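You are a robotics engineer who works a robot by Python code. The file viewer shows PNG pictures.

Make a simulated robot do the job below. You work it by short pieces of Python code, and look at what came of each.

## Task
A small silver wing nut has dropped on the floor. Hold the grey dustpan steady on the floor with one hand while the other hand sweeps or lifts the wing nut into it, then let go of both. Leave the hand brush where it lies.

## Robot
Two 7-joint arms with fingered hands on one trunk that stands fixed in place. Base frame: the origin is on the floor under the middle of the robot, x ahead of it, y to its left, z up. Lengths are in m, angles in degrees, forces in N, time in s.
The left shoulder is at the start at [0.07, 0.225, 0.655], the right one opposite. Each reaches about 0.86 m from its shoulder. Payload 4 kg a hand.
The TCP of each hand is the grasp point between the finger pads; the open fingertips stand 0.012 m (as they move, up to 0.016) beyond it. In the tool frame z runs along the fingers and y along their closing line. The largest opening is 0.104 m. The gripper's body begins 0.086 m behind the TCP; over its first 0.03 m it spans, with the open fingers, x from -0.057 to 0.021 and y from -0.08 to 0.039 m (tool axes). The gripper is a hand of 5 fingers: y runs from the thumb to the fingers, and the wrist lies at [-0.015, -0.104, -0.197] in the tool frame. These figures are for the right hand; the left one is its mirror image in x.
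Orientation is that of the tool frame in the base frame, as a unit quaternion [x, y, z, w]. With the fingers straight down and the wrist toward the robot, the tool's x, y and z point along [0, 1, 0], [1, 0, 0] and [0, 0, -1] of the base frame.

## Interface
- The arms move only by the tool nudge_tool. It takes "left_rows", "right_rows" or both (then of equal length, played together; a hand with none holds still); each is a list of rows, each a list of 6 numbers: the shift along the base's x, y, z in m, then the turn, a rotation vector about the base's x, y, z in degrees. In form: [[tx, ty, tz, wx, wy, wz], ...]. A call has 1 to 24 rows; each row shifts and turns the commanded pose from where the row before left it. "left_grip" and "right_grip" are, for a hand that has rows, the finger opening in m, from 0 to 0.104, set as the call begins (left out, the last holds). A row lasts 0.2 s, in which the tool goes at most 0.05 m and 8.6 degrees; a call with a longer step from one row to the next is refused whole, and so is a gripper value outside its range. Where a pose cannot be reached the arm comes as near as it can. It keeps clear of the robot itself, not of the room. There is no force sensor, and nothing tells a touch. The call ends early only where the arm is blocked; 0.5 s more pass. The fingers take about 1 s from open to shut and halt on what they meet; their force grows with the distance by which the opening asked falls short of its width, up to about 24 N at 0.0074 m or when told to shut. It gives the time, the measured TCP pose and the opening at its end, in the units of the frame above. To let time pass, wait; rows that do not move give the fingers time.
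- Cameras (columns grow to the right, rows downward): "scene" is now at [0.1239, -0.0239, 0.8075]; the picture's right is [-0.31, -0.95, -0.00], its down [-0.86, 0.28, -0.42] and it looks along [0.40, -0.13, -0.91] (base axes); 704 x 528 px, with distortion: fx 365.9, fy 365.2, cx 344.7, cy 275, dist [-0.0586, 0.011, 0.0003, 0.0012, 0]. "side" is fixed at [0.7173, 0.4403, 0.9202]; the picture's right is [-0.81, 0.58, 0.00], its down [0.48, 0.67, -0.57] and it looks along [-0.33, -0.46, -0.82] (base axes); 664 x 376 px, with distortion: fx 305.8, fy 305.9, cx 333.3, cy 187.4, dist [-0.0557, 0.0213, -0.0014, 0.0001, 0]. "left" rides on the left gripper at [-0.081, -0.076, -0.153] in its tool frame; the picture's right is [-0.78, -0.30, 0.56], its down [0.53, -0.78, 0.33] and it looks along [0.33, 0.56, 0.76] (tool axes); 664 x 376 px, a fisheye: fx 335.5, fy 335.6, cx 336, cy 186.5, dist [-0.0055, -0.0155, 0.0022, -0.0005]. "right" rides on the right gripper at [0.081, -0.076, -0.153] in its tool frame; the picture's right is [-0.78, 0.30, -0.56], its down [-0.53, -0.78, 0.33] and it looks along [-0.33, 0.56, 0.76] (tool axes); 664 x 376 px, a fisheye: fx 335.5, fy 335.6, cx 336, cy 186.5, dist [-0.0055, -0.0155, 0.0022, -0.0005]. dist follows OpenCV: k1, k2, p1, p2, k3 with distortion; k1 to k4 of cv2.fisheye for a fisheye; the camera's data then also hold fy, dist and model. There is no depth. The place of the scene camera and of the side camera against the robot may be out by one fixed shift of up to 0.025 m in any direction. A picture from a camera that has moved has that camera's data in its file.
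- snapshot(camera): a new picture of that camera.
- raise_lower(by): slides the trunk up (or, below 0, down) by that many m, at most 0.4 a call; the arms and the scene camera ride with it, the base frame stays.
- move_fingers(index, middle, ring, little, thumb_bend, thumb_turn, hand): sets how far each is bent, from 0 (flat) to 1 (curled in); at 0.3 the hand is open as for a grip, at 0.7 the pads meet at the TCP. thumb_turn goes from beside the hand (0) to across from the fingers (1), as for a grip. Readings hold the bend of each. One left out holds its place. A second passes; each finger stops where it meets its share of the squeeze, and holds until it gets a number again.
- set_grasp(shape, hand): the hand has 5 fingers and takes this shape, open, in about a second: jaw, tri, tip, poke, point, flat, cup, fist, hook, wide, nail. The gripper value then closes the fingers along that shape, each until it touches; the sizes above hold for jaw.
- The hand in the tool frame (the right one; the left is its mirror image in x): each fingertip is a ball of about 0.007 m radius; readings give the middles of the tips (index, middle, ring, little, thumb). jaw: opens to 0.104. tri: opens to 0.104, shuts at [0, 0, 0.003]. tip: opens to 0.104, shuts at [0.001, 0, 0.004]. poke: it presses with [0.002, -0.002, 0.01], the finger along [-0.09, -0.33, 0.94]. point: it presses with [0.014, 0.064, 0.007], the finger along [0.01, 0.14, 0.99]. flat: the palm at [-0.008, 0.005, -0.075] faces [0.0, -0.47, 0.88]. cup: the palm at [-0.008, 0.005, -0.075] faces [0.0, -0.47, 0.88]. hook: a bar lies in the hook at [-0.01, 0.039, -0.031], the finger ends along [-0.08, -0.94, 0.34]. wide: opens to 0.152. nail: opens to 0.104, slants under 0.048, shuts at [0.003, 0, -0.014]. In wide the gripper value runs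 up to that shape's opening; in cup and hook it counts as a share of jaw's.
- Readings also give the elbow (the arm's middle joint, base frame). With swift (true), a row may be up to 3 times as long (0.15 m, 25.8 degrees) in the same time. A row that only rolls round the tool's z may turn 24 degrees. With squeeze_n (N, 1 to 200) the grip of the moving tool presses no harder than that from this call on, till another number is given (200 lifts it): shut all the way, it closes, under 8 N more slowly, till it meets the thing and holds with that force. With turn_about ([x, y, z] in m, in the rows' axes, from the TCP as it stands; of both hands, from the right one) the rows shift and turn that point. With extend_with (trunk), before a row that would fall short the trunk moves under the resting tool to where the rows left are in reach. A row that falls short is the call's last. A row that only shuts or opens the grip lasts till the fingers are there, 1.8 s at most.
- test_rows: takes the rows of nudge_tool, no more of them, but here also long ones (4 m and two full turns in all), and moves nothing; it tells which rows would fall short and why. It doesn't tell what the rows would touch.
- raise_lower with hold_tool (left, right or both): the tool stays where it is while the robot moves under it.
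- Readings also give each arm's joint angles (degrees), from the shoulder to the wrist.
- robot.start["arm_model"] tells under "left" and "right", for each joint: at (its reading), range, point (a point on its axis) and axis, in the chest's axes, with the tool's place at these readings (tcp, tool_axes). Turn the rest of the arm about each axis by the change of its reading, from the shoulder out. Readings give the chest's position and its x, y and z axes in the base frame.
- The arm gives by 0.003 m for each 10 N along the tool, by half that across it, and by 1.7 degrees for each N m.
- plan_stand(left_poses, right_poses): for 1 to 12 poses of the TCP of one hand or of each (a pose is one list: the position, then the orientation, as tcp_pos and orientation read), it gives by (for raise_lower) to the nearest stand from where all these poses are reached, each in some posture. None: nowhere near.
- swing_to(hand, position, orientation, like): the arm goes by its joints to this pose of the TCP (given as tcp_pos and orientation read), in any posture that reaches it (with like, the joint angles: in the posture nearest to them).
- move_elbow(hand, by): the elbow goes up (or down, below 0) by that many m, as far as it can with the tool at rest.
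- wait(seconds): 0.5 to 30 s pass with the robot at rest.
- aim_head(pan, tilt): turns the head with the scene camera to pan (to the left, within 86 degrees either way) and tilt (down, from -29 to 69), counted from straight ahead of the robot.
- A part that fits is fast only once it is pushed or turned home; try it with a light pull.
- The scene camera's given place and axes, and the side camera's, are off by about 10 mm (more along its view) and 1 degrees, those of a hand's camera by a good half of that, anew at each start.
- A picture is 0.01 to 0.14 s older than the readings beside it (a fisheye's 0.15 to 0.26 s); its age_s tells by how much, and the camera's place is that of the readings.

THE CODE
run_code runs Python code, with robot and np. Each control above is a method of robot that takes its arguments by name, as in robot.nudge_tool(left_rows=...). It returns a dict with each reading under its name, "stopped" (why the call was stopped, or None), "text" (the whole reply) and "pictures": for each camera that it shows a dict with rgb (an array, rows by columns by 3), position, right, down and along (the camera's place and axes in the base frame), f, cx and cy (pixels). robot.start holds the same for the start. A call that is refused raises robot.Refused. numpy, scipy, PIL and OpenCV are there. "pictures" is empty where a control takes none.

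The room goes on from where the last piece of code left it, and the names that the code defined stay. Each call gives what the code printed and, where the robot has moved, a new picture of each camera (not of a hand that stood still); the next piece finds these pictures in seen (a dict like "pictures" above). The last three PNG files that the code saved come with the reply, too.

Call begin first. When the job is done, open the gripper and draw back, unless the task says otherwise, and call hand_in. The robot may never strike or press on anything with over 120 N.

Request:
begin()

```text
The code runs in /workdir/runs/start0.
time_s: 0.0
left_tcp_pos: [0.4737, 0.1067, 0.3396]
left_orientation: [0.707, 0.707, 0.0, 0.0]
left_opening: 0.1037
left_shape: jaw
left_bend: [0.3, 0.3, 0.3, 0.3, 0.3, 0.97]
left_fingertips: [[-0.0058, 0.0582, 0.0038], [0.0109, 0.0589, 0.0037], [0.0287, 0.0602, 0.0], [0.0433, 0.0571, -0.019], [-0.0002, -0.0588, 0.0017]]
left_joint angles: [15.3, 8.4, -26.7, 123.5, -2.6, -100.5, 27.4]
left_elbow: [0.1738, 0.2628, 0.3412]
right_tcp_pos: [0.4636, -0.3288, 0.2844]
right_orientation: [0.706, 0.708, 0.001, 0.001]
right_opening: 0.1034
right_shape: jaw
right_bend: [0.3, 0.3, 0.3, 0.3, 0.3, 0.97]
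right_fingertips: [[0.0064, 0.0581, 0.0031], [-0.0104, 0.0591, 0.0033], [-0.0278, 0.0589, -0.0002], [-0.0427, 0.0564, -0.0194], [-0.0008, -0.0592, 0.0019]]
right_joint angles: [3.0, 60.9, -20.9, 119.4, 33.1, -61.1, 41.4]
right_elbow: [0.0969, -0.5083, 0.4882]
trunk travel left (down, up): [-0.15, 0.79]
chest position: [0.0, -0.0011, 0.6559]
chest axes: [[1.0, 0.0002, -0.0001], [-0.0002, 1.0, 0.0001], [0.0001, -0.0001, 1.0]]
head pan, tilt: [-17.9, 65.0]
at 0 s; pictures: scene, right, left, side
```

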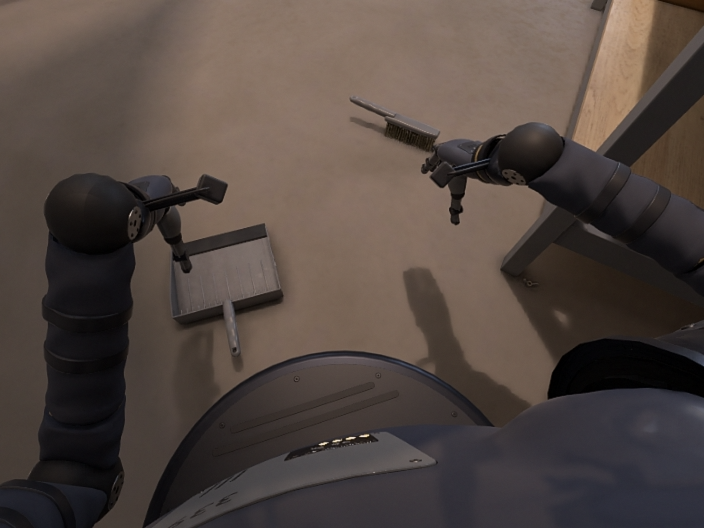

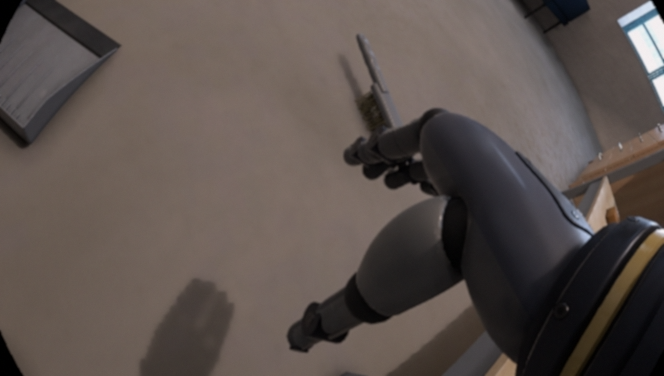

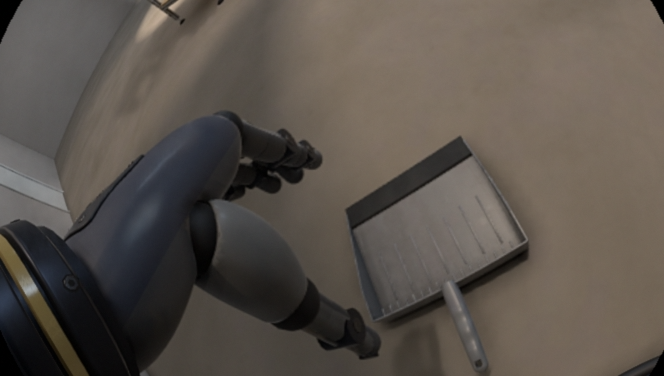

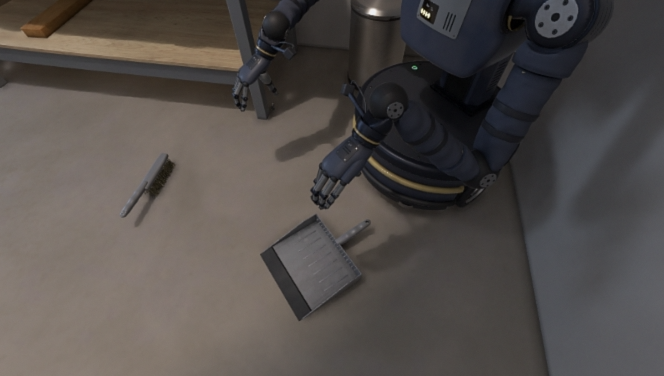

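```python
import numpy as np, cv2
from PIL import Image
print(robot.start.keys())
for k,v in robot.start['pictures'].items():
    print(k,{a:(b if a!='rgb' else b.shape) for a,b in v.items()})
print(robot.start['arm_model'])
def crop(p,x0,y0,x1,y1,s,name,gain=1.0):
    im=p['rgb'][y0:y1,x0:x1].astype(float)*gain
    im=cv2.resize(np.clip(im,0,255).astype(np.uint8),None,fx=s,fy=s,interpolation=cv2.INTER_CUBIC)
    Image.fromarray(im).save(name)
P=robot.start['pictures']
crop(P['scene'],470,220,600,340,7,'a.png',2)
crop(P['side'],220,40,420,330,4,'b.png',1.5)
crop(P['scene'],140,190,320,370,5,'c.png',1.5)
```

```text
dict_keys(['stopped', 'text', 'time_s', 'left_tcp_pos', 'left_orientation', 'left_opening', 'left_shape', 'left_bend', 'left_fingertips', 'left_joint angles', 'left_elbow', 'right_tcp_pos', 'right_orientation', 'right_opening', 'right_shape', 'right_bend', 'right_fingertips', 'right_joint angles', 'right_elbow', 'trunk travel left (down, up)', 'chest position', 'chest axes', 'head pan, tilt', 'pictures', 'arm_model'])
scene {'position': array([ 0.1239, -0.0239,  0.8075]), 'right': array([-3.066e-01, -9.518e-01, -1.000e-04]), 'down': array([-0.8629,  0.278 , -0.422 ]), 'along': array([ 0.4017, -0.1293, -0.9066]), 'f': 365.9, 'cx': 344.7, 'cy': 275.0, 'fy': 365.2, 'dist': array([-0.0586,  0.011 ,  0.0003,  0.0012,  0.    ]), 'model': 'radial', 'age_s': 0.026, 'rgb': (528, 704, 3)}
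right {'position': array([ 0.3876, -0.2469,  0.4379]), 'right': array([ 0.2978, -0.7756,  0.5565]), 'down': array([-0.776 , -0.5362, -0.3321]), 'along': array([ 0.556 , -0.3329, -0.7616]), 'f': 335.5, 'cx': 336.0, 'cy': 186.5, 'fy': 335.6, 'dist': array([-0.0055, -0.0155,  0.0022, -0.0005]), 'model': 'fisheye', 'age_s': 0.179, 'rgb': (376, 664, 3)}
left {'position': array([0.3984, 0.0264, 0.4915]), 'right': array([-0.2968, -0.7757, -0.557 ]), 'down': array([-0.7767,  0.5354, -0.3317]), 'along': array([ 0.5555,  0.3342, -0.7614]), 'f': 335.5, 'cx': 336.0, 'cy': 186.5, 'fy': 335.6, 'dist': array([-0.0055, -0.0155,  0.0022, -0.0005]), 'model': 'fisheye', 'age_s': 0.205, 'rgb': (376, 664, 3)}
side {'position': array([0.7173, 0.4403, 0.9202]), 'right': array([-0.813 ,  0.5823,  0.    ]), 'down': array([ 0.4779,  0.6672, -0.5713]), 'along': array([-0.3327, -0.4645, -0.8207]), 'f': 305.8, 'cx': 333.3, 'cy': 187.4, 'fy': 305.9, 'dist': array([-0.0557,  0.0213, -0.0014,  0.0001,  0.    ]), 'model': 'radial', 'age_s': 0.053, 'rgb': (376, 664, 3)}
{'left': {'at': [15.34, 8.44, -26.72, 123.55, -2.58, -100.52, 27.37], 'range': [[-66.0, 170.0], [-23.0, 147.0], [-147.0, 147.0], [2.0, 144.0], [-164.0, 164.0], [-115.0, 115.0], [-172.0, 172.0]], 'point': [[0.0699, 0.1551, 0.0001], [0.0699, 0.2251, 0.0], [0.0958, 0.2396, -0.0944], [0.1739, 0.2646, -0.3113], [0.2463, 0.2173, -0.2587], [0.3702, 0.1221, -0.1172], [0.4033, 0.1221, -0.1611]], 'axis': [[0.0, -1.0, 0.0001], [0.9643, 0.0, 0.2647], [-0.2618, -0.1466, 0.9539], [-0.3989, -0.8836, -0.2453], [-0.5878, 0.4517, -0.6712], [-0.3668, -0.8883, -0.2765], [-0.6017, -0.0003, 0.7988]], 'slides': [False, False, False, False, False, False, False], 'tcp': [0.4746, 0.1071, -0.3145], 'tool_axes': [[-0.0005, 1.0, 0.0], [1.0, 0.0005, -0.0002], [-0.0002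, 0.0, -1.0]]}, 'right': {'at': [3.01, 60.94, -20.92, 119.36, 33.07, -61.12, 41.41], 'range': [[-66.0, 170.0], [-23.0, 147.0], [-147.0, 147.0], [2.0, 144.0], [-164.0, 164.0], [-115.0, 115.0], [-172.0, 172.0]], 'point': [[0.0699, -0.1549, 0.0001], [0.0699, -0.2249, 0.0001], [0.0725, -0.3115, -0.0479], [0.0973, -0.5099, -0.1652], [0.1879, -0.466, -0.1753], [0.3597, -0.3437, -0.1734], [0.3927, -0.3437, -0.2174]], 'axis': [[0.0, -1.0, 0.0001], [-0.9986, 0.0, -0.0526], [0.0256, -0.8742, -0.4849], [0.3136, -0.4536, 0.8342], [0.8147, 0.5798, 0.0089], [0.5289, -0.7494, 0.3982], [0.6015, 0.0001, -0.7989]], 'slides': [False, False, False, False, False, False, False], 'tcp': [0.464, -0.3288, -0.3707], 'tool_axes': [[-0.0007, 1.0, -0.0005], [1.0, 0.0007, -0.0004], [-0.0004, -0.0005, -1.0]]}}
at 0 s; pictures: a.png, b.png, c.png
```

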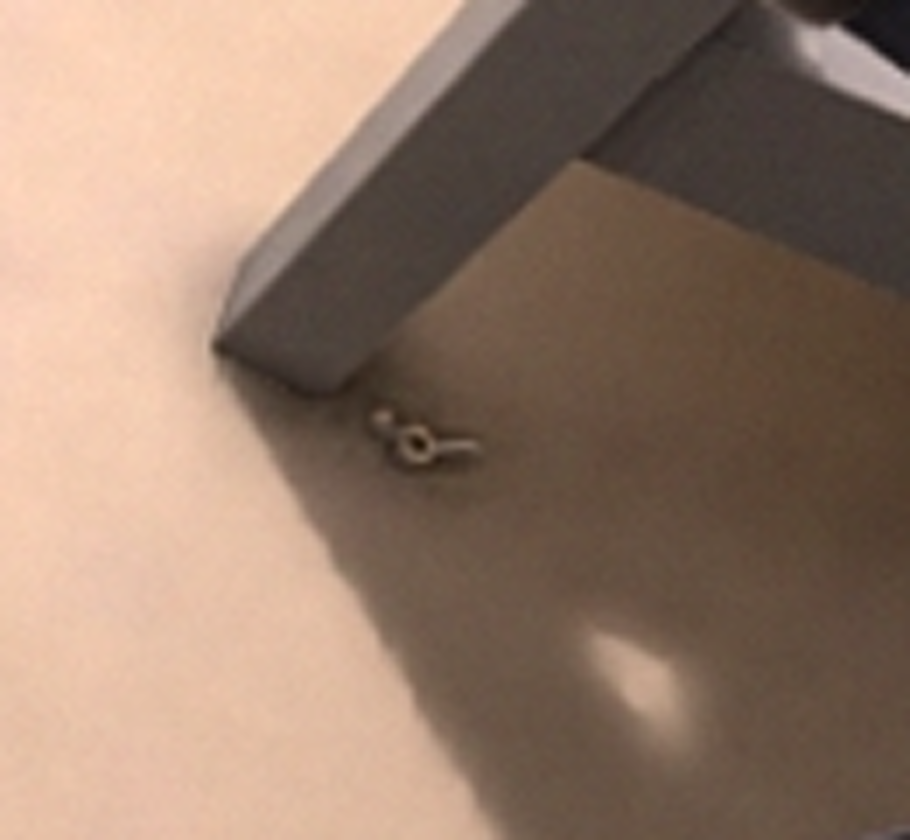

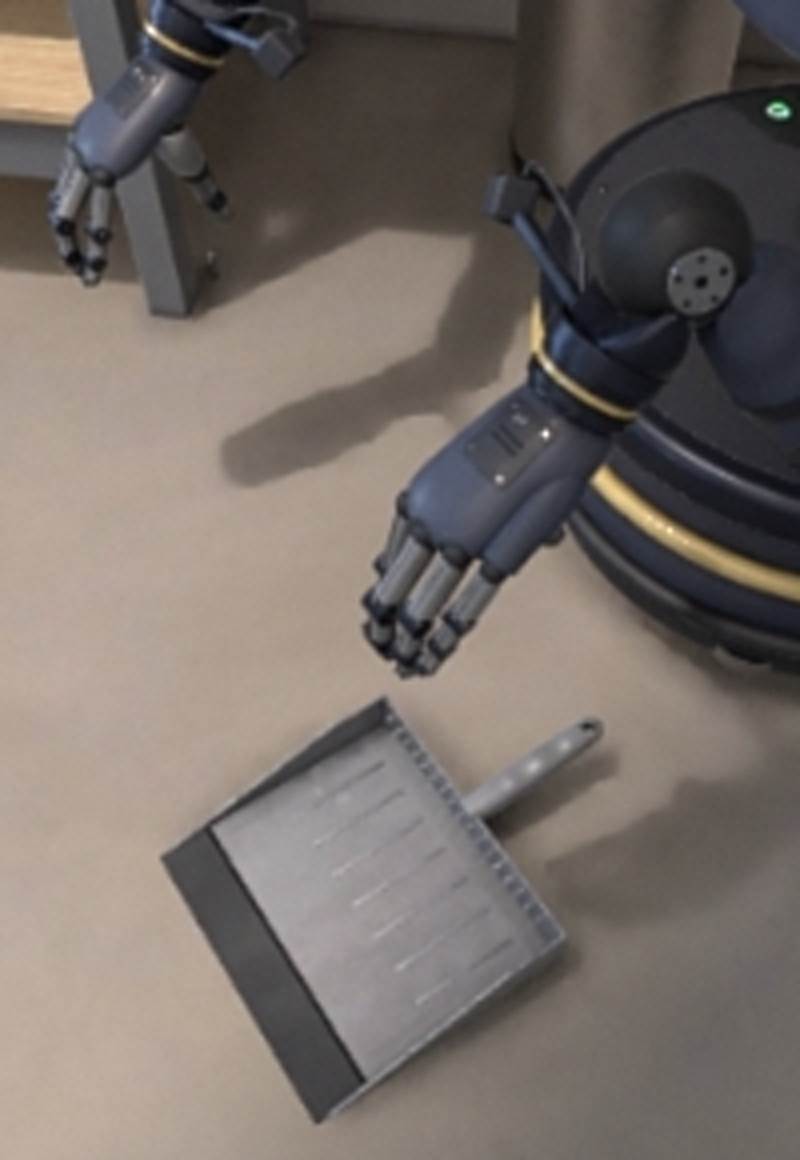

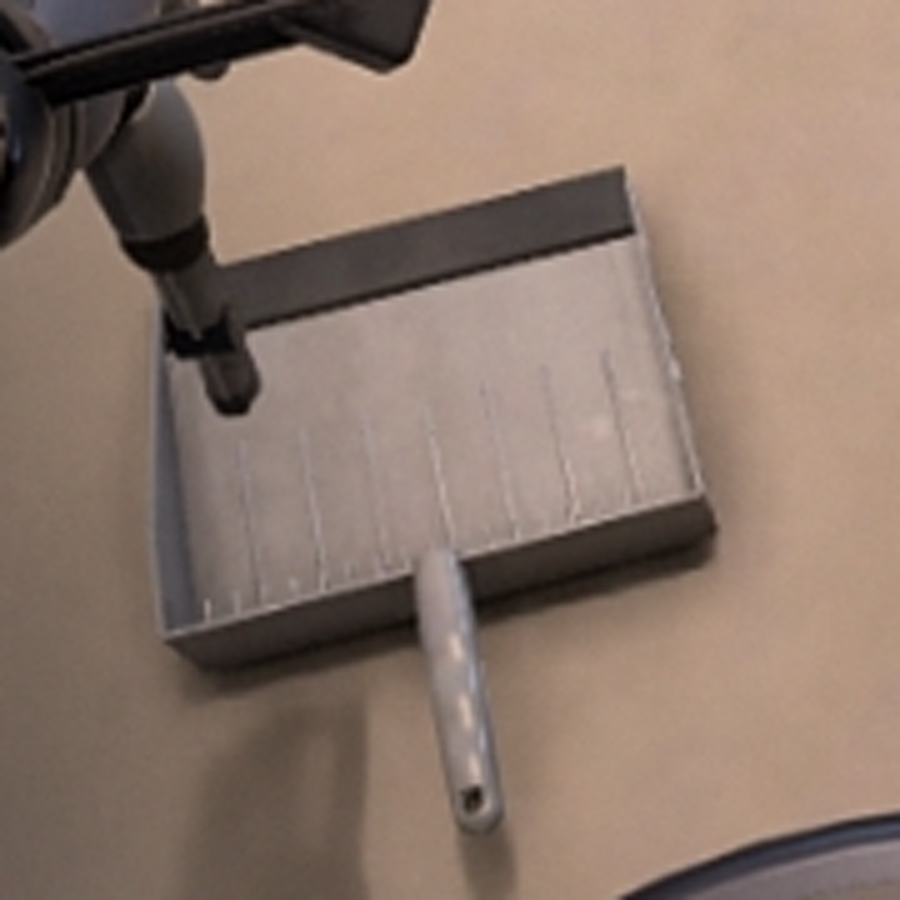

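```python
from scipy.spatial.transform import Rotation as R
np.set_printoptions(precision=4,suppress=True,linewidth=150)
def Kof(p): return np.array([[p['f'],0,p['cx']],[0,p['fy'],p['cy']],[0,0,1.]])
def Rof(p):
    M=np.array([p['right'],p['down'],p['along']]).T
    u,s,vt=np.linalg.svd(M); return u@vt
def ray(p,u,v):
    pt=np.array([[[u,v]]],float)
    if p['model']=='fisheye':
        x=(u-p['cx'])/p['f'];y=(v-p['cy'])/p['fy'];td=np.hypot(x,y);k=p['dist'];t=td
        for i in range(30):
            t=td/(1+k[0]*t**2+k[1]*t**4+k[2]*t**6+k[3]*t**8)
        d=np.array([np.sin(t)*x/max(td,1e-9),np.sin(t)*y/max(td,1e-9),np.cos(t)])
    else:
        n=cv2.undistortPoints(pt,Kof(p),np.array(p['dist']))[0,0]
        d=np.array([n[0],n[1],1.]);d/=np.linalg.norm(d)
    return np.array(p['position']),Rof(p)@d
def onz(p,u,v,z=0):
    o,d=ray(p,u,v); return o+d*(z-o[2])/d[2]
def proj(p,X):
    c=Rof(p).T@(np.array(X,float)-p['position'])
    if p['model']=='fisheye':
        r=np.hypot(c[0],c[1]);t=np.arctan2(r,c[2]);k=p['dist']
        td=t*(1+k[0]*t**2+k[1]*t**4+k[2]*t**6+k[3]*t**8)
        return np.array([p['cx']+p['f']*td*c[0]/r,p['cy']+p['fy']*td*c[1]/r])
    return cv2.projectPoints(c[None],np.zeros(3),np.zeros(3),Kof(p),np.array(p['dist']))[0][0,0]
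def tri(obs):
    A=np.zeros((3,3));b=np.zeros(3);rs=[]
    for p,u,v in obs:
        o,d=ray(p,u,v);M=np.eye(3)-np.outer(d,d);A+=M;b+=M@o;rs.append((o,M))
    X=np.linalg.solve(A,b)
    return X,[round(float(np.linalg.norm(M@(X-o))),4) for o,M in rs]
s,sd,l,r_=P['scene'],P['side'],P['left'],P['right']
print('nut',onz(s,470+417/7,220+443/7,0.008),onz(sd,220+210/4,40+265/4,0.008))
print('wings',onz(s,470+380/7,220+418/7,0.015),onz(s,470+478/7,220+445/7,0.015))
print('leg',onz(s,470+214/7,220+347/7),onz(s,470+325/7,220+396/7),onz(s,470+243/7,220+262/7))
print('leg side',onz(sd,220+152/4,40+314/4),onz(sd,220+190/4,40+316/4))
print('pan lip R',onz(s,140+624/5,190+167/5),onz(sd,220+162/4,40+857/4),onz(l,462,137),onz(r_,120,46))
print('pan lip L',onz(sd,220+318/4,40+1121/4),onz(l,346,209))
print('back R top',tri([(s,140+703/5,190+493/5),(sd,220+386/4,40+697/4),(l,528,241)]))
print('back L top',tri([(s,140+165/5,190+638/5),(sd,220+566/4,40+935/4),(l,376,320)]))
print('handle hole',tri([(s,140+472/5,190+797/5),(sd,220+590/4,40+727/4),(l,479,363)]))
print('handle root',tri([(s,140+437/5,190+553/5),(sd,220+470/4,40+808/4),(l,448,284)]))
print('brush',onz(s,352,99,0.03),onz(s,437,135,0.03))
print('base',[onz(s,*uv,0.25) for uv in [(340,352),(200,420),(480,410)]])
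```

```text
nut [ 0.3202 -0.5562  0.008 ] [ 0.3112 -0.5951  0.008 ]
wings [ 0.3308 -0.5439  0.015 ] [ 0.3112 -0.5716  0.015 ]
leg [ 0.3777 -0.5106  0.    ] [ 0.3484 -0.5392  0.    ] [ 0.4049 -0.5371  0.    ]
leg side [ 0.3985 -0.5707 -0.    ] [ 0.3662 -0.5433 -0.    ]
pan lip R [0.688  0.0144 0.    ] [ 0.6855 -0.0042  0.    ] [ 0.6933 -0.0043  0.    ] [0.6929 0.001  0.    ]
pan lip L [0.6902 0.2375 0.    ] [0.7021 0.2395 0.    ]
back R top (array([0.4734, 0.0071, 0.057 ]), [0.0095, 0.0007, 0.0088])
back L top (array([0.4789, 0.2467, 0.0512]), [0.0118, 0.0028, 0.0115])
handle hole (array([0.3637, 0.1288, 0.0669]), [0.0097, 0.003, 0.0106])
handle root (array([0.4781, 0.1258, 0.059 ]), [0.0088, 0.0019, 0.0097])
brush [ 1.0312 -0.3393  0.03  ] [ 0.8129 -0.5261  0.03  ]
base [array([ 0.2489, -0.0565,  0.25  ]), array([0.2152, 0.1661, 0.25  ]), array([ 0.1046, -0.2238,  0.25  ])]
at 0 s; pictures: none, as the robot has not moved
```

```python
def show(p,name,gain=1.0,s=1.5):
    h,w=p['rgb'].shape[:2]; crop(p,0,0,w,h,s,name,gain)
o=robot.aim_head(pan=-65,tilt=52)
print(o['text'])
A1=robot.snapshot(camera='scene')['pictures']['scene']; show(A1,'a.png',1.5)
o=robot.aim_head(pan=-60,tilt=10)
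A2=robot.snapshot(camera='scene')['pictures']['scene']; show(A2,'b.png',1.5)
o=robot.aim_head(pan=-70,tilt=65)
A3=robot.snapshot(camera='scene')['pictures']['scene']; show(A3,'c.png',1.5)
```

```text
time_s: 1.6
left_tcp_pos: [0.4737, 0.1066, 0.3396]
left_orientation: [0.707, 0.707, 0.0, 0.0]
left_opening: 0.1037
left_shape: jaw
left_bend: [0.3, 0.3, 0.3, 0.3, 0.3, 0.97]
left_fingertips: [[-0.0058, 0.0582, 0.0038], [0.0109, 0.0589, 0.0037], [0.0287, 0.0602, 0.0], [0.0433, 0.0571, -0.019], [-0.0002, -0.0588, 0.0017]]
left_joint angles: [15.3, 8.4, -26.7, 123.5, -2.6, -100.5, 27.4]
left_elbow: [0.1738, 0.2628, 0.3412]
right_tcp_pos: [0.4636, -0.3289, 0.2843]
right_orientation: [0.707, 0.707, 0.001, 0.001]
right_opening: 0.1034
right_shape: jaw
right_bend: [0.3, 0.3, 0.3, 0.3, 0.3, 0.97]
right_fingertips: [[0.0064, 0.0581, 0.0031], [-0.0104, 0.0591, 0.0033], [-0.0278, 0.0589, -0.0002], [-0.0427, 0.0564, -0.0194], [-0.0008, -0.0592, 0.0019]]
right_joint angles: [3.0, 60.9, -20.9, 119.4, 33.1, -61.1, 41.4]
right_elbow: [0.0969, -0.5083, 0.4882]
trunk travel left (down, up): [-0.15, 0.79]
chest position: [0.0, -0.0011, 0.6559]
chest axes: [[1.0, 0.0, -0.0001], [0.0, 1.0, 0.0001], [0.0001, -0.0001, 1.0]]
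head pan, tilt: [-65.0, 52.0]
at 5 s; pictures: scene, side, a.png, b.png, c.png
```

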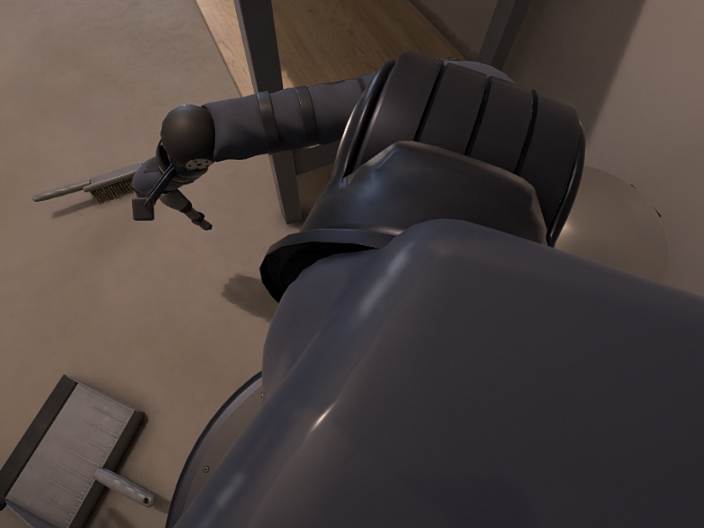

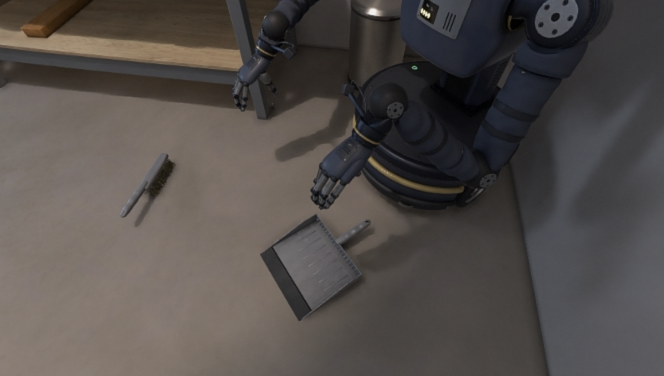

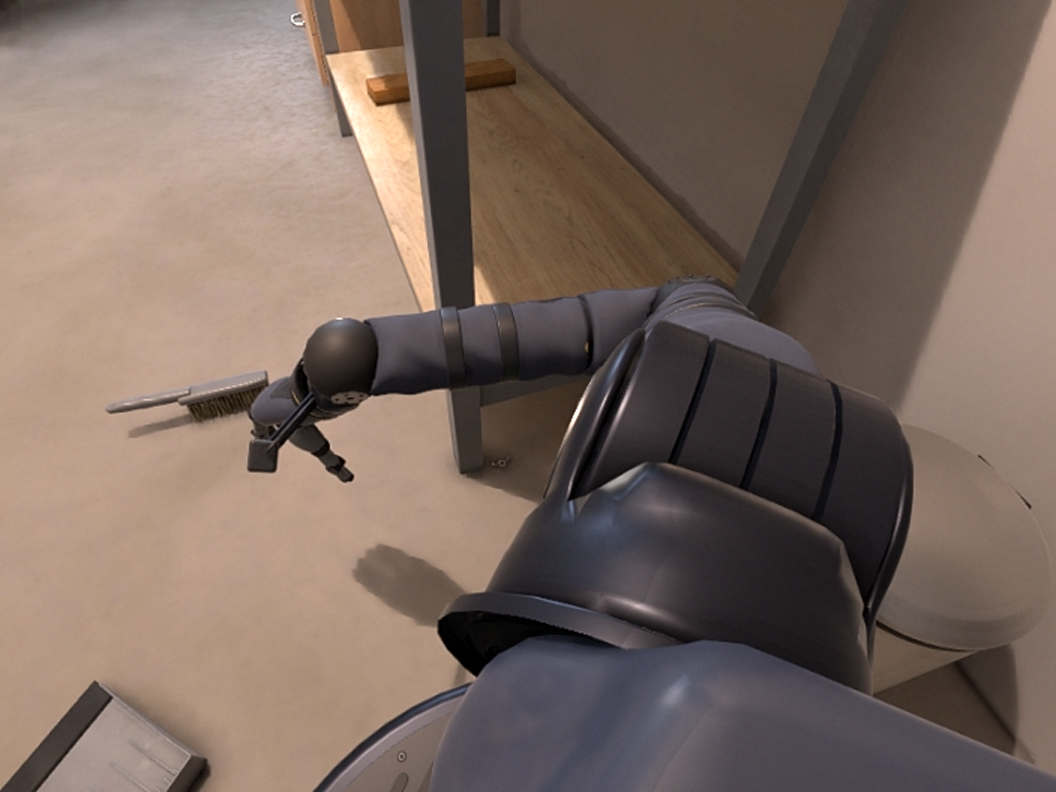

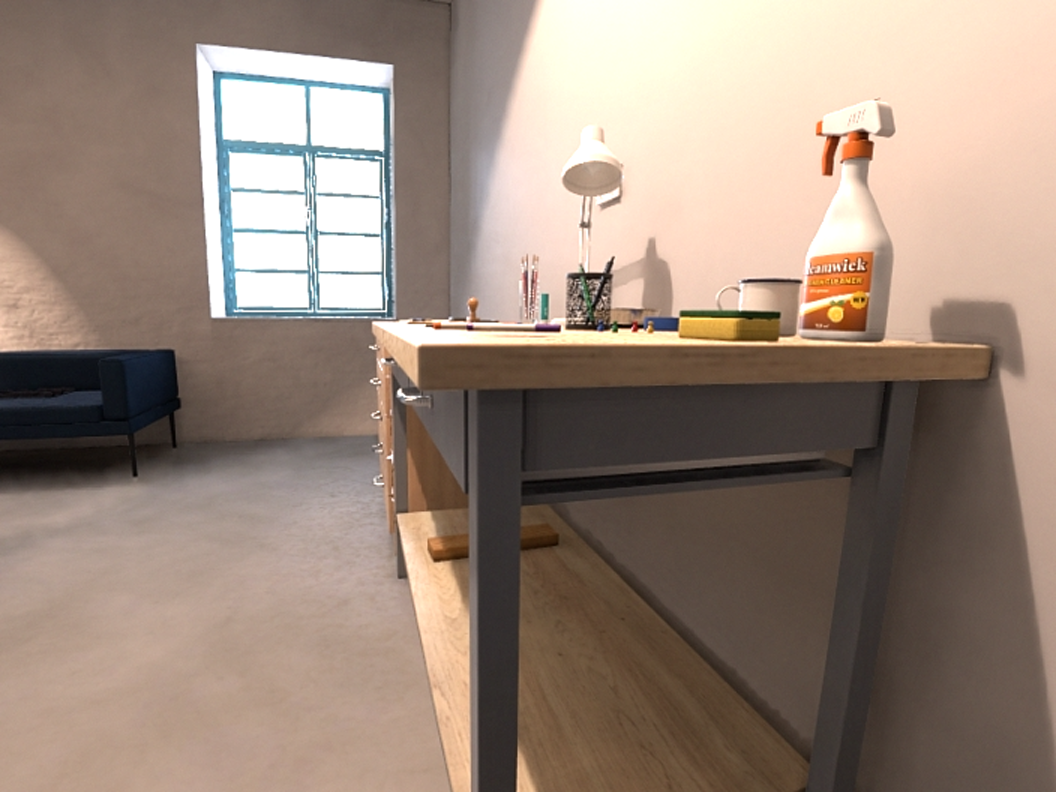

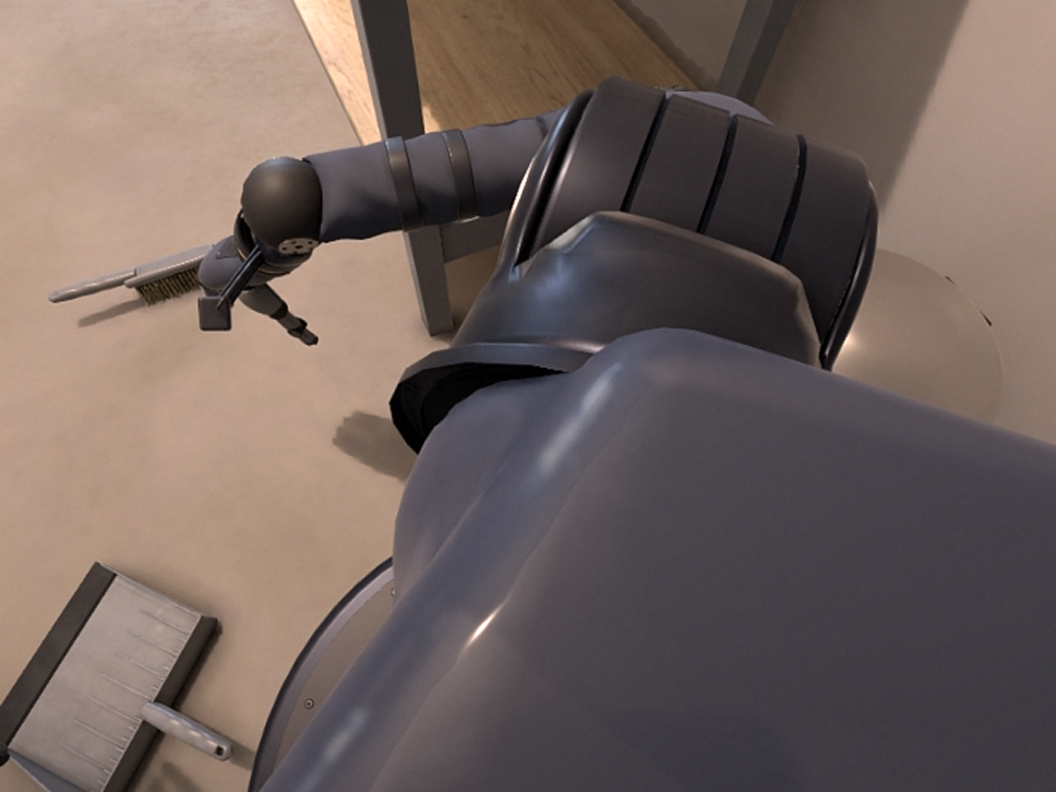

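```python
print(A1['position'],A2['position'],A3['position'])
crop(A1,280,230,400,340,8,'a.png',2.2)
crop(s,480,130,704,330,4,'b.png',2.2)
crop(sd,150,0,420,140,4,'c.png',2.0)
print('nut',onz(A1,501/1.5,462/1.5,0.008))
print('leg',onz(A1,461/1.5,473/1.5),onz(A1,483/1.5,470/1.5))
print('far leg',onz(A1,342/1.5,136/1.5), onz(A2,398/1.5,578/1.5))
```

```text
[ 0.0922 -0.0906  0.8278] [ 0.1162 -0.115   0.9166] [ 0.0767 -0.0731  0.8076]
nut [ 0.3415 -0.5585  0.008 ]
leg [ 0.3978 -0.5125  0.    ] [ 0.3654 -0.5345 -0.    ]
far leg [ 1.3734 -1.4801  0.    ] [ 1.3745 -1.4568  0.    ]
at 5 s; pictures: a.png, b.png, c.png
```

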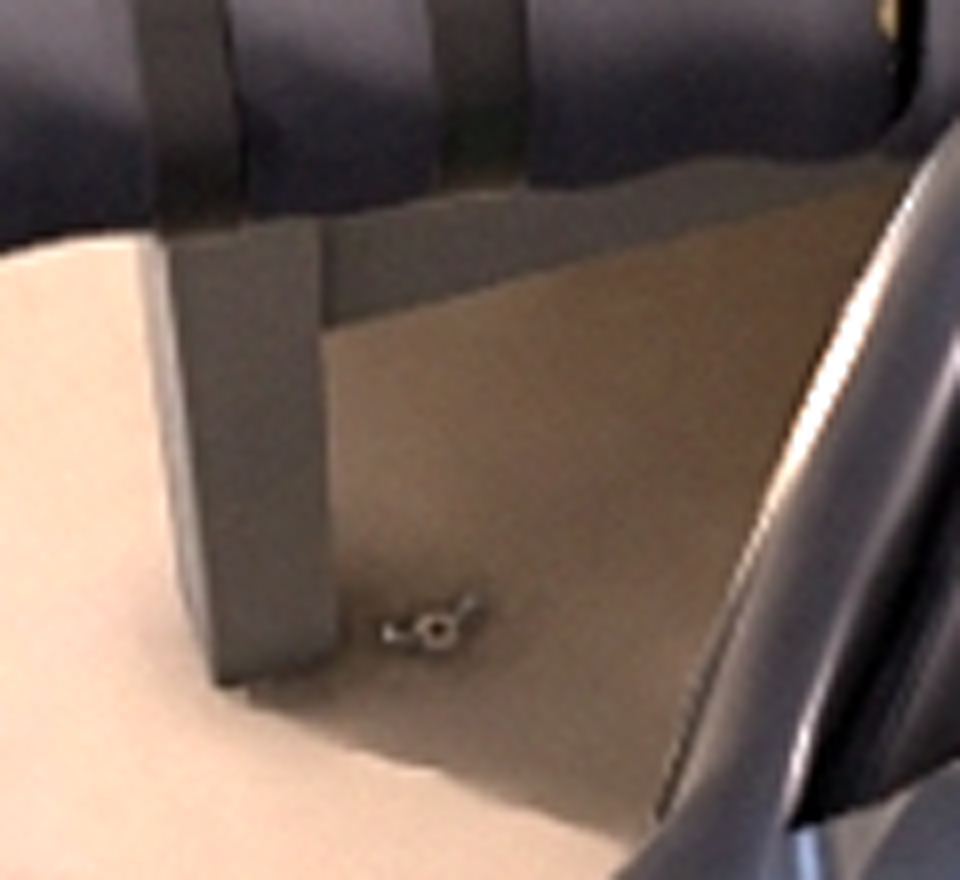

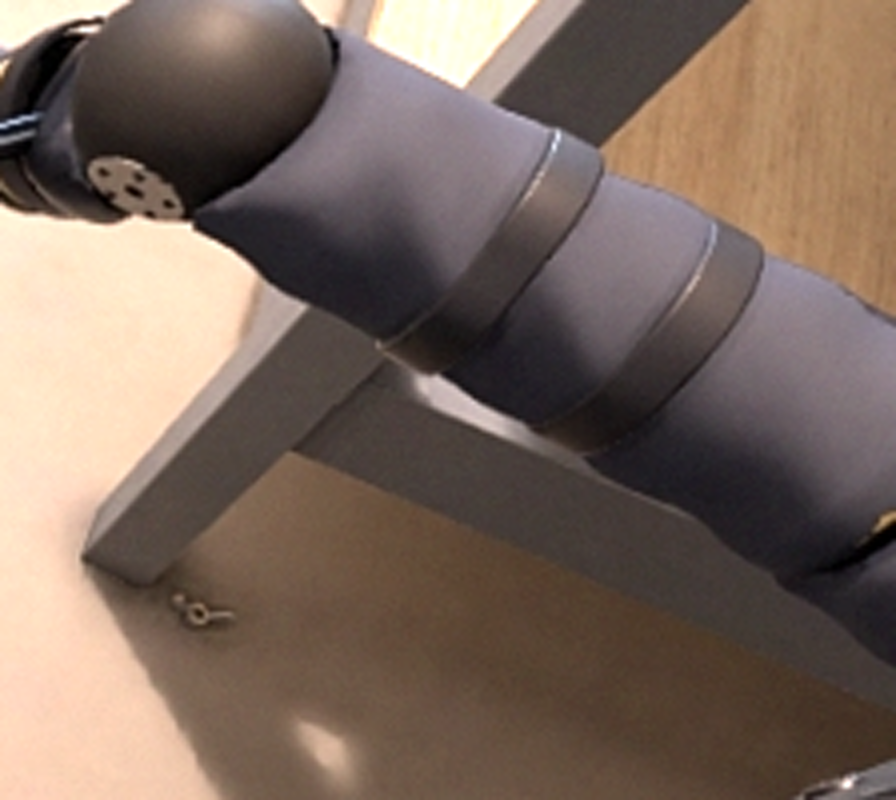

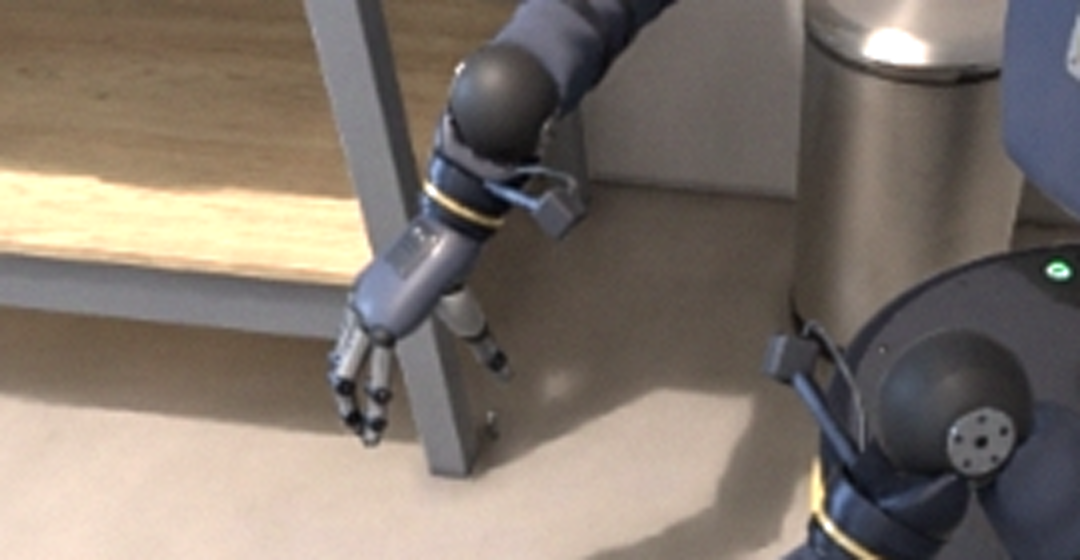

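```python
print('bin',onz(sd,150+795/4,300/4), onz(A3,945/1.5,345/1.5,0.4),onz(A1,985/1.5,540/1.5,0.4))
print('bin top', tri([(A1,975/1.5,535/1.5),(sd,150+915/4,10/4)]))
print('rear leg',onz(sd,150+588/4,200/4))
state={'o':robot.start}
def upd(o):
    state['o']=o; return o
def pose(h):
    o=state['o']; return np.array(o[h+'_tcp_pos']),R.from_quat(o[h+'_orientation'])
R0=R.from_matrix(np.array([[0,1,0],[1,0,0],[0,0,-1.]]).T)
def ori(yaw,tilt=0,roll=0):
    # yaw: heading of tool y; tilt>0: fingers swing toward +y tool (hand leans back)
    return R.from_euler('z',yaw,degrees=True)*R.from_euler('y',-tilt,degrees=True)*R.from_euler('x',roll,degrees=True)*R0
def mkrows(p0,r0,p1,r1,step=0.03,astep=6,n=None):
    dp=np.array(p1)-p0; dw=(r1*r0.inv()).as_rotvec(degrees=True)
    if n is None: n=int(max(1,np.ceil(np.linalg.norm(dp)/step),np.ceil(np.linalg.norm(dw)/astep)))
    return [list(map(float,np.r_[dp/n,dw/n]))]*n
def brief(o,h):
    print('t',o['time_s'],'stopped',o['stopped'],h,o[h+'_tcp_pos'],o[h+'_orientation'],'open',o[h+'_opening'],'\n  q',o[h+'_joint angles'],'elbow',o[h+'_elbow'],'chest',o['chest position'])
def test(h,p1,r1=None,**k):
    p0,r0=pose(h); r1=r0 if r1 is None else r1
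    rows=mkrows(p0,r0,p1,r1,**k)
    print(robot.test_rows(**{h+'_rows':rows})['text'])
def go(h,p1,r1=None,step=0.03,astep=6,n=None,**kw):
    p0,r0=pose(h); r1=r0 if r1 is None else r1
    rows=mkrows(p0,r0,p1,r1,step,astep,n)
    for i in range(0,len(rows),24):
        o=upd(robot.nudge_tool(**{h+'_rows':rows[i:i+24]},**kw))
        if o['stopped']: print(o['text']);break
    brief(o,h); return o
print(ori(-45,15).as_matrix())
nut=np.array([0.33,-0.56,0.008])
def P7(p,r): return list(map(float,np.r_[p,r.as_quat()]))
print(robot.plan_stand(left_poses=[P7([0.40,0.128,0.06],ori(-90))],right_poses=[P7(nut,ori(-45,15)),P7([0.57,0.08,0.015],ori(60))])['text'])
test('right',[0.26,-0.43,0.2],ori(-45,10))
```

```text
bin [-0.1139 -0.5885  0.    ] [-0.1965 -0.447   0.4   ] [-0.1928 -0.4376  0.4   ]
bin top (array([-0.2088, -0.5021,  0.3448]), [0.0208, 0.0208])
rear leg [-0.023  -0.9307  0.    ]
[[ 0.7071  0.683   0.183 ]
 [ 0.7071 -0.683  -0.183 ]
 [ 0.      0.2588 -0.9659]]
by: None
every row is in reach
right fingertips at the last pose, as now bent (base frame): [[0.306, -0.466, 0.206], [0.294, -0.479, 0.206], [0.282, -0.491, 0.21], [0.267, -0.497, 0.228], [0.22, -0.389, 0.187]]
at 5 s; pictures: scene, side
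```

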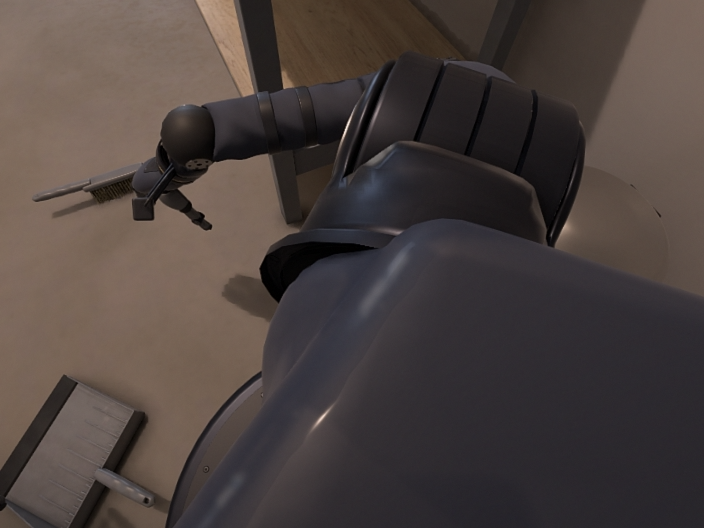

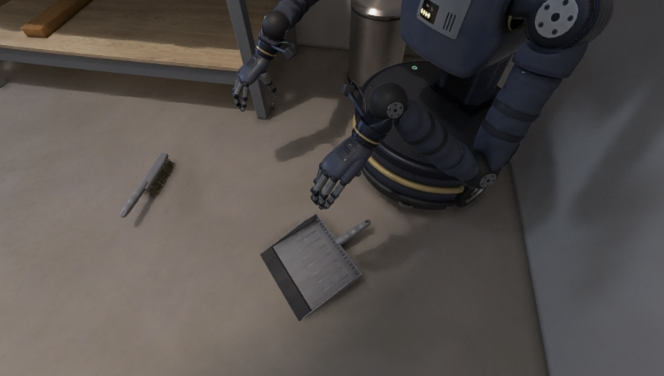

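```python
for yaw in (-90,-60,-120,90):
    print('L',yaw,robot.plan_stand(left_poses=[P7([0.40,0.128,0.06],ori(yaw))])['text'])
for t in (0,15,30):
    print('nut',t,robot.plan_stand(right_poses=[P7(nut,ori(-45,t))])['text'])
for yaw in (0,30,60,90):
  for t in (0,15):
    print('pan',yaw,t,robot.plan_stand(right_poses=[P7([0.55,0.06,0.015],ori(yaw,t))])['text'])
AM=robot.start['arm_model']
def fk(h,q,chest=np.array([0,-0.0011,0.6559])):
    m=AM[h];Rr=np.eye(3);t=np.zeros(3);pts=[]
    for i in range(7):
        a=np.array(m['axis'][i]);p=np.array(m['point'][i])
        pts.append(Rr@p+t+chest)
        Ri=R.from_rotvec(a/np.linalg.norm(a)*np.radians(q[i]-m['at'][i])).as_matrix()
        t=t+Rr@(p-Ri@p);Rr=Rr@Ri
    return Rr@np.array(m['tcp'])+t+chest,Rr@np.array(m['tool_axes']).T,np.array(pts)
print(fk('right',AM['right']['at']))
```

```text
L -90 by: -0.1
L -60 by: 0.0
L -120 by: -0.1
L 90 by: None
nut 0 by: -0.1
nut 15 by: -0.1
nut 30 by: -0.1
pan 0 0 by: -0.1
pan 0 15 by: None
pan 30 0 by: -0.1
pan 30 15 by: -0.1
pan 60 0 by: -0.1
pan 60 15 by: -0.1
pan 90 0 by: None
pan 90 15 by: None
(array([ 0.464 , -0.3299,  0.2852]), array([[-0.0007,  1.    , -0.0004],
       [ 1.    ,  0.0007, -0.0005],
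       [-0.0005, -0.0004, -1.    ]]), array([[ 0.0699, -0.156 ,  0.656 ],
       [ 0.0699, -0.226 ,  0.656 ],
       [ 0.0725, -0.3126,  0.608 ],
       [ 0.0973, -0.511 ,  0.4907],
       [ 0.1879, -0.4671,  0.4806],
       [ 0.3597, -0.3448,  0.4825],
       [ 0.3927, -0.3448,  0.4385]]))
at 5 s; pictures: scene, side
```

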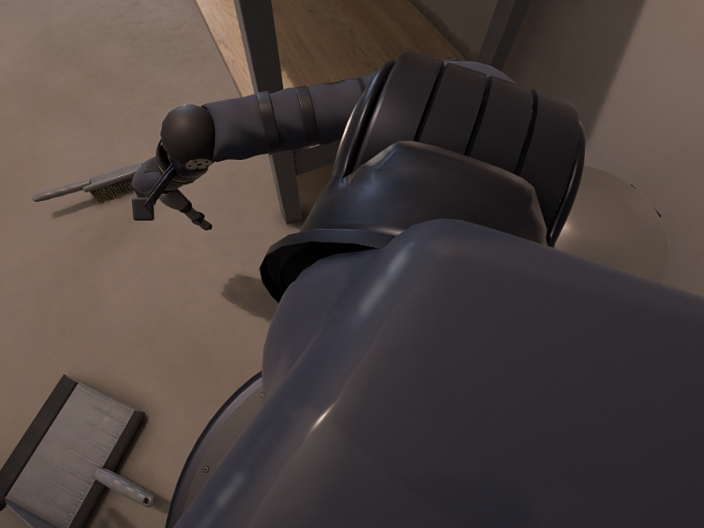

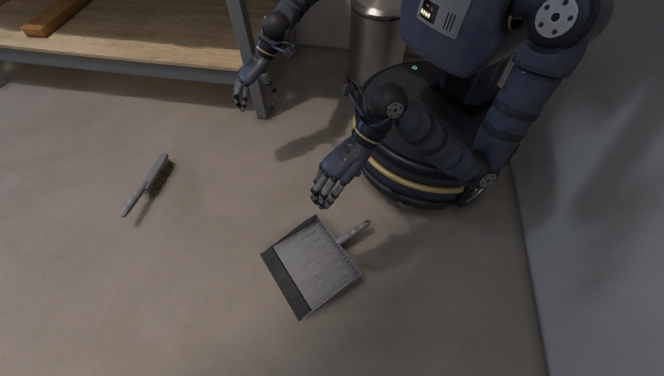

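```python
print('wall L',onz(sd,513,185),onz(sd,530,280),onz(sd,548,370))
print('wall back',onz(sd,150+600/4,180/4),onz(sd,150+790/4,198/4))
o=robot.aim_head(pan=70,tilt=50)
B1=robot.snapshot(camera='scene')['pictures']['scene']; show(B1,'a.png',1.5)
upd(robot.aim_head(pan=-15,tilt=65))
test('left',[0.47,0.17,0.34],ori(-75))
```

```text
wall L [-0.2094  0.3035  0.    ] [0.0537 0.5572 0.    ] [0.2256 0.732  0.    ]
wall back [-0.0625 -0.9635  0.    ] [-0.2476 -0.7749  0.    ]
every row is in reach
left fingertips at the last pose, as now bent (base frame): [[0.48, 0.113, 0.337], [0.497, 0.117, 0.336], [0.513, 0.12, 0.34], [0.527, 0.127, 0.359], [0.455, 0.228, 0.338]]
at 9 s; pictures: scene, side, a.png
```

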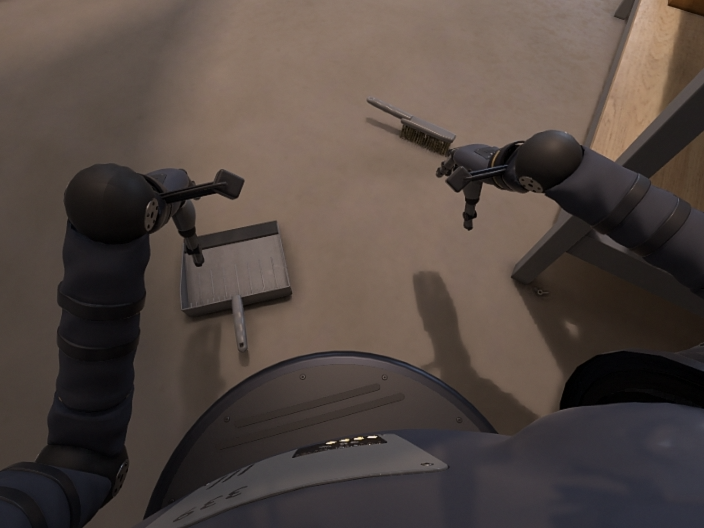

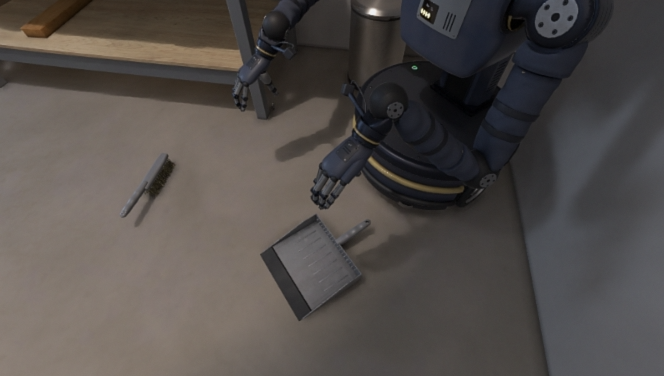

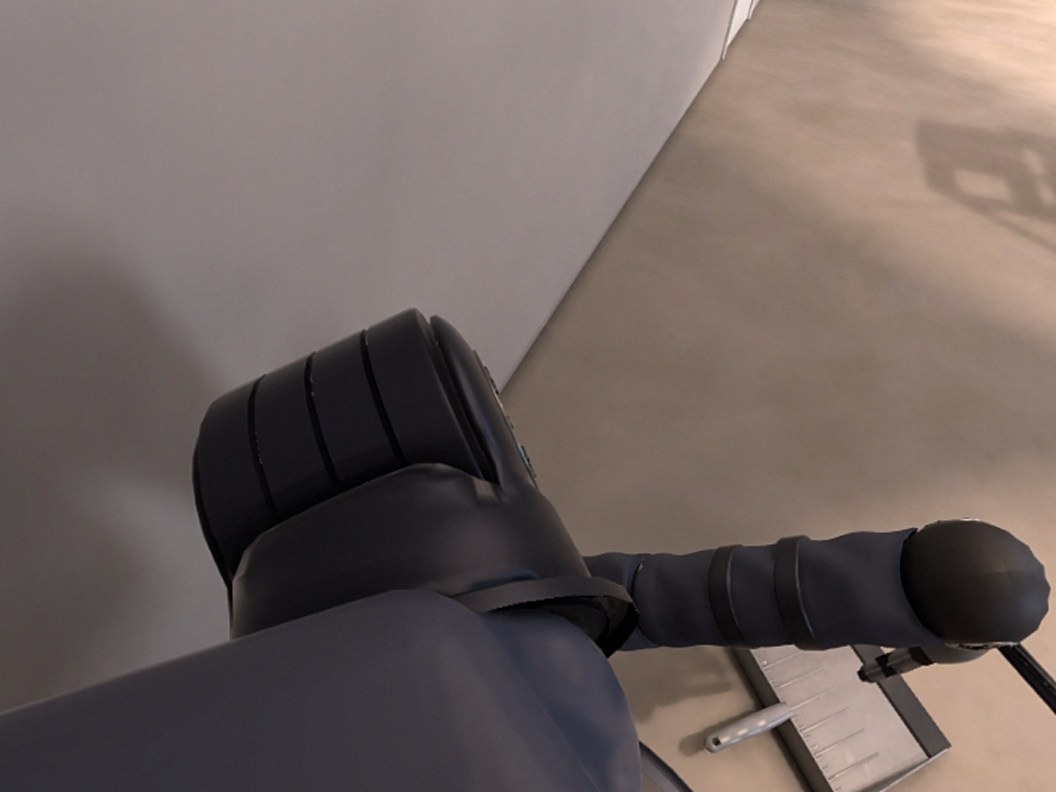

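```python
def wall(o):
    e=o['left_elbow']; return (0.505+e[0]-e[1])/2**.5
o=go('left',[0.48,0.14,0.30],ori(-30)); print(wall(o))
if wall(o)>0.2:
    o=go('left',[0.47,0.14,0.25],ori(-60)); print(wall(o))
L1=robot.snapshot(camera='left')['pictures']['left']; show(L1,'a.png',1.3,2)
```

```text
t 10.8 stopped None left [0.4802, 0.1407, 0.2987] [0.866, 0.501, 0.001, 0.0] open 0.1037 
  q [13.0, 23.3, -20.9, 118.1, 28.2, -82.0, 2.6] elbow [0.1577, 0.3491, 0.3582] chest [0.0, -0.0011, 0.656]
0.22174868658010133
t 12.4 stopped None left [0.4684, 0.1397, 0.2516] [0.966, 0.26, 0.001, 0.0] open 0.1037 
  q [15.4, 29.8, -25.0, 106.4, 52.4, -73.2, -29.3] elbow [0.1646, 0.3833, 0.3815] chest [0.0, -0.0011, 0.656]
0.20244467145370854
at 12 s; pictures: scene, left, side, a.png
```

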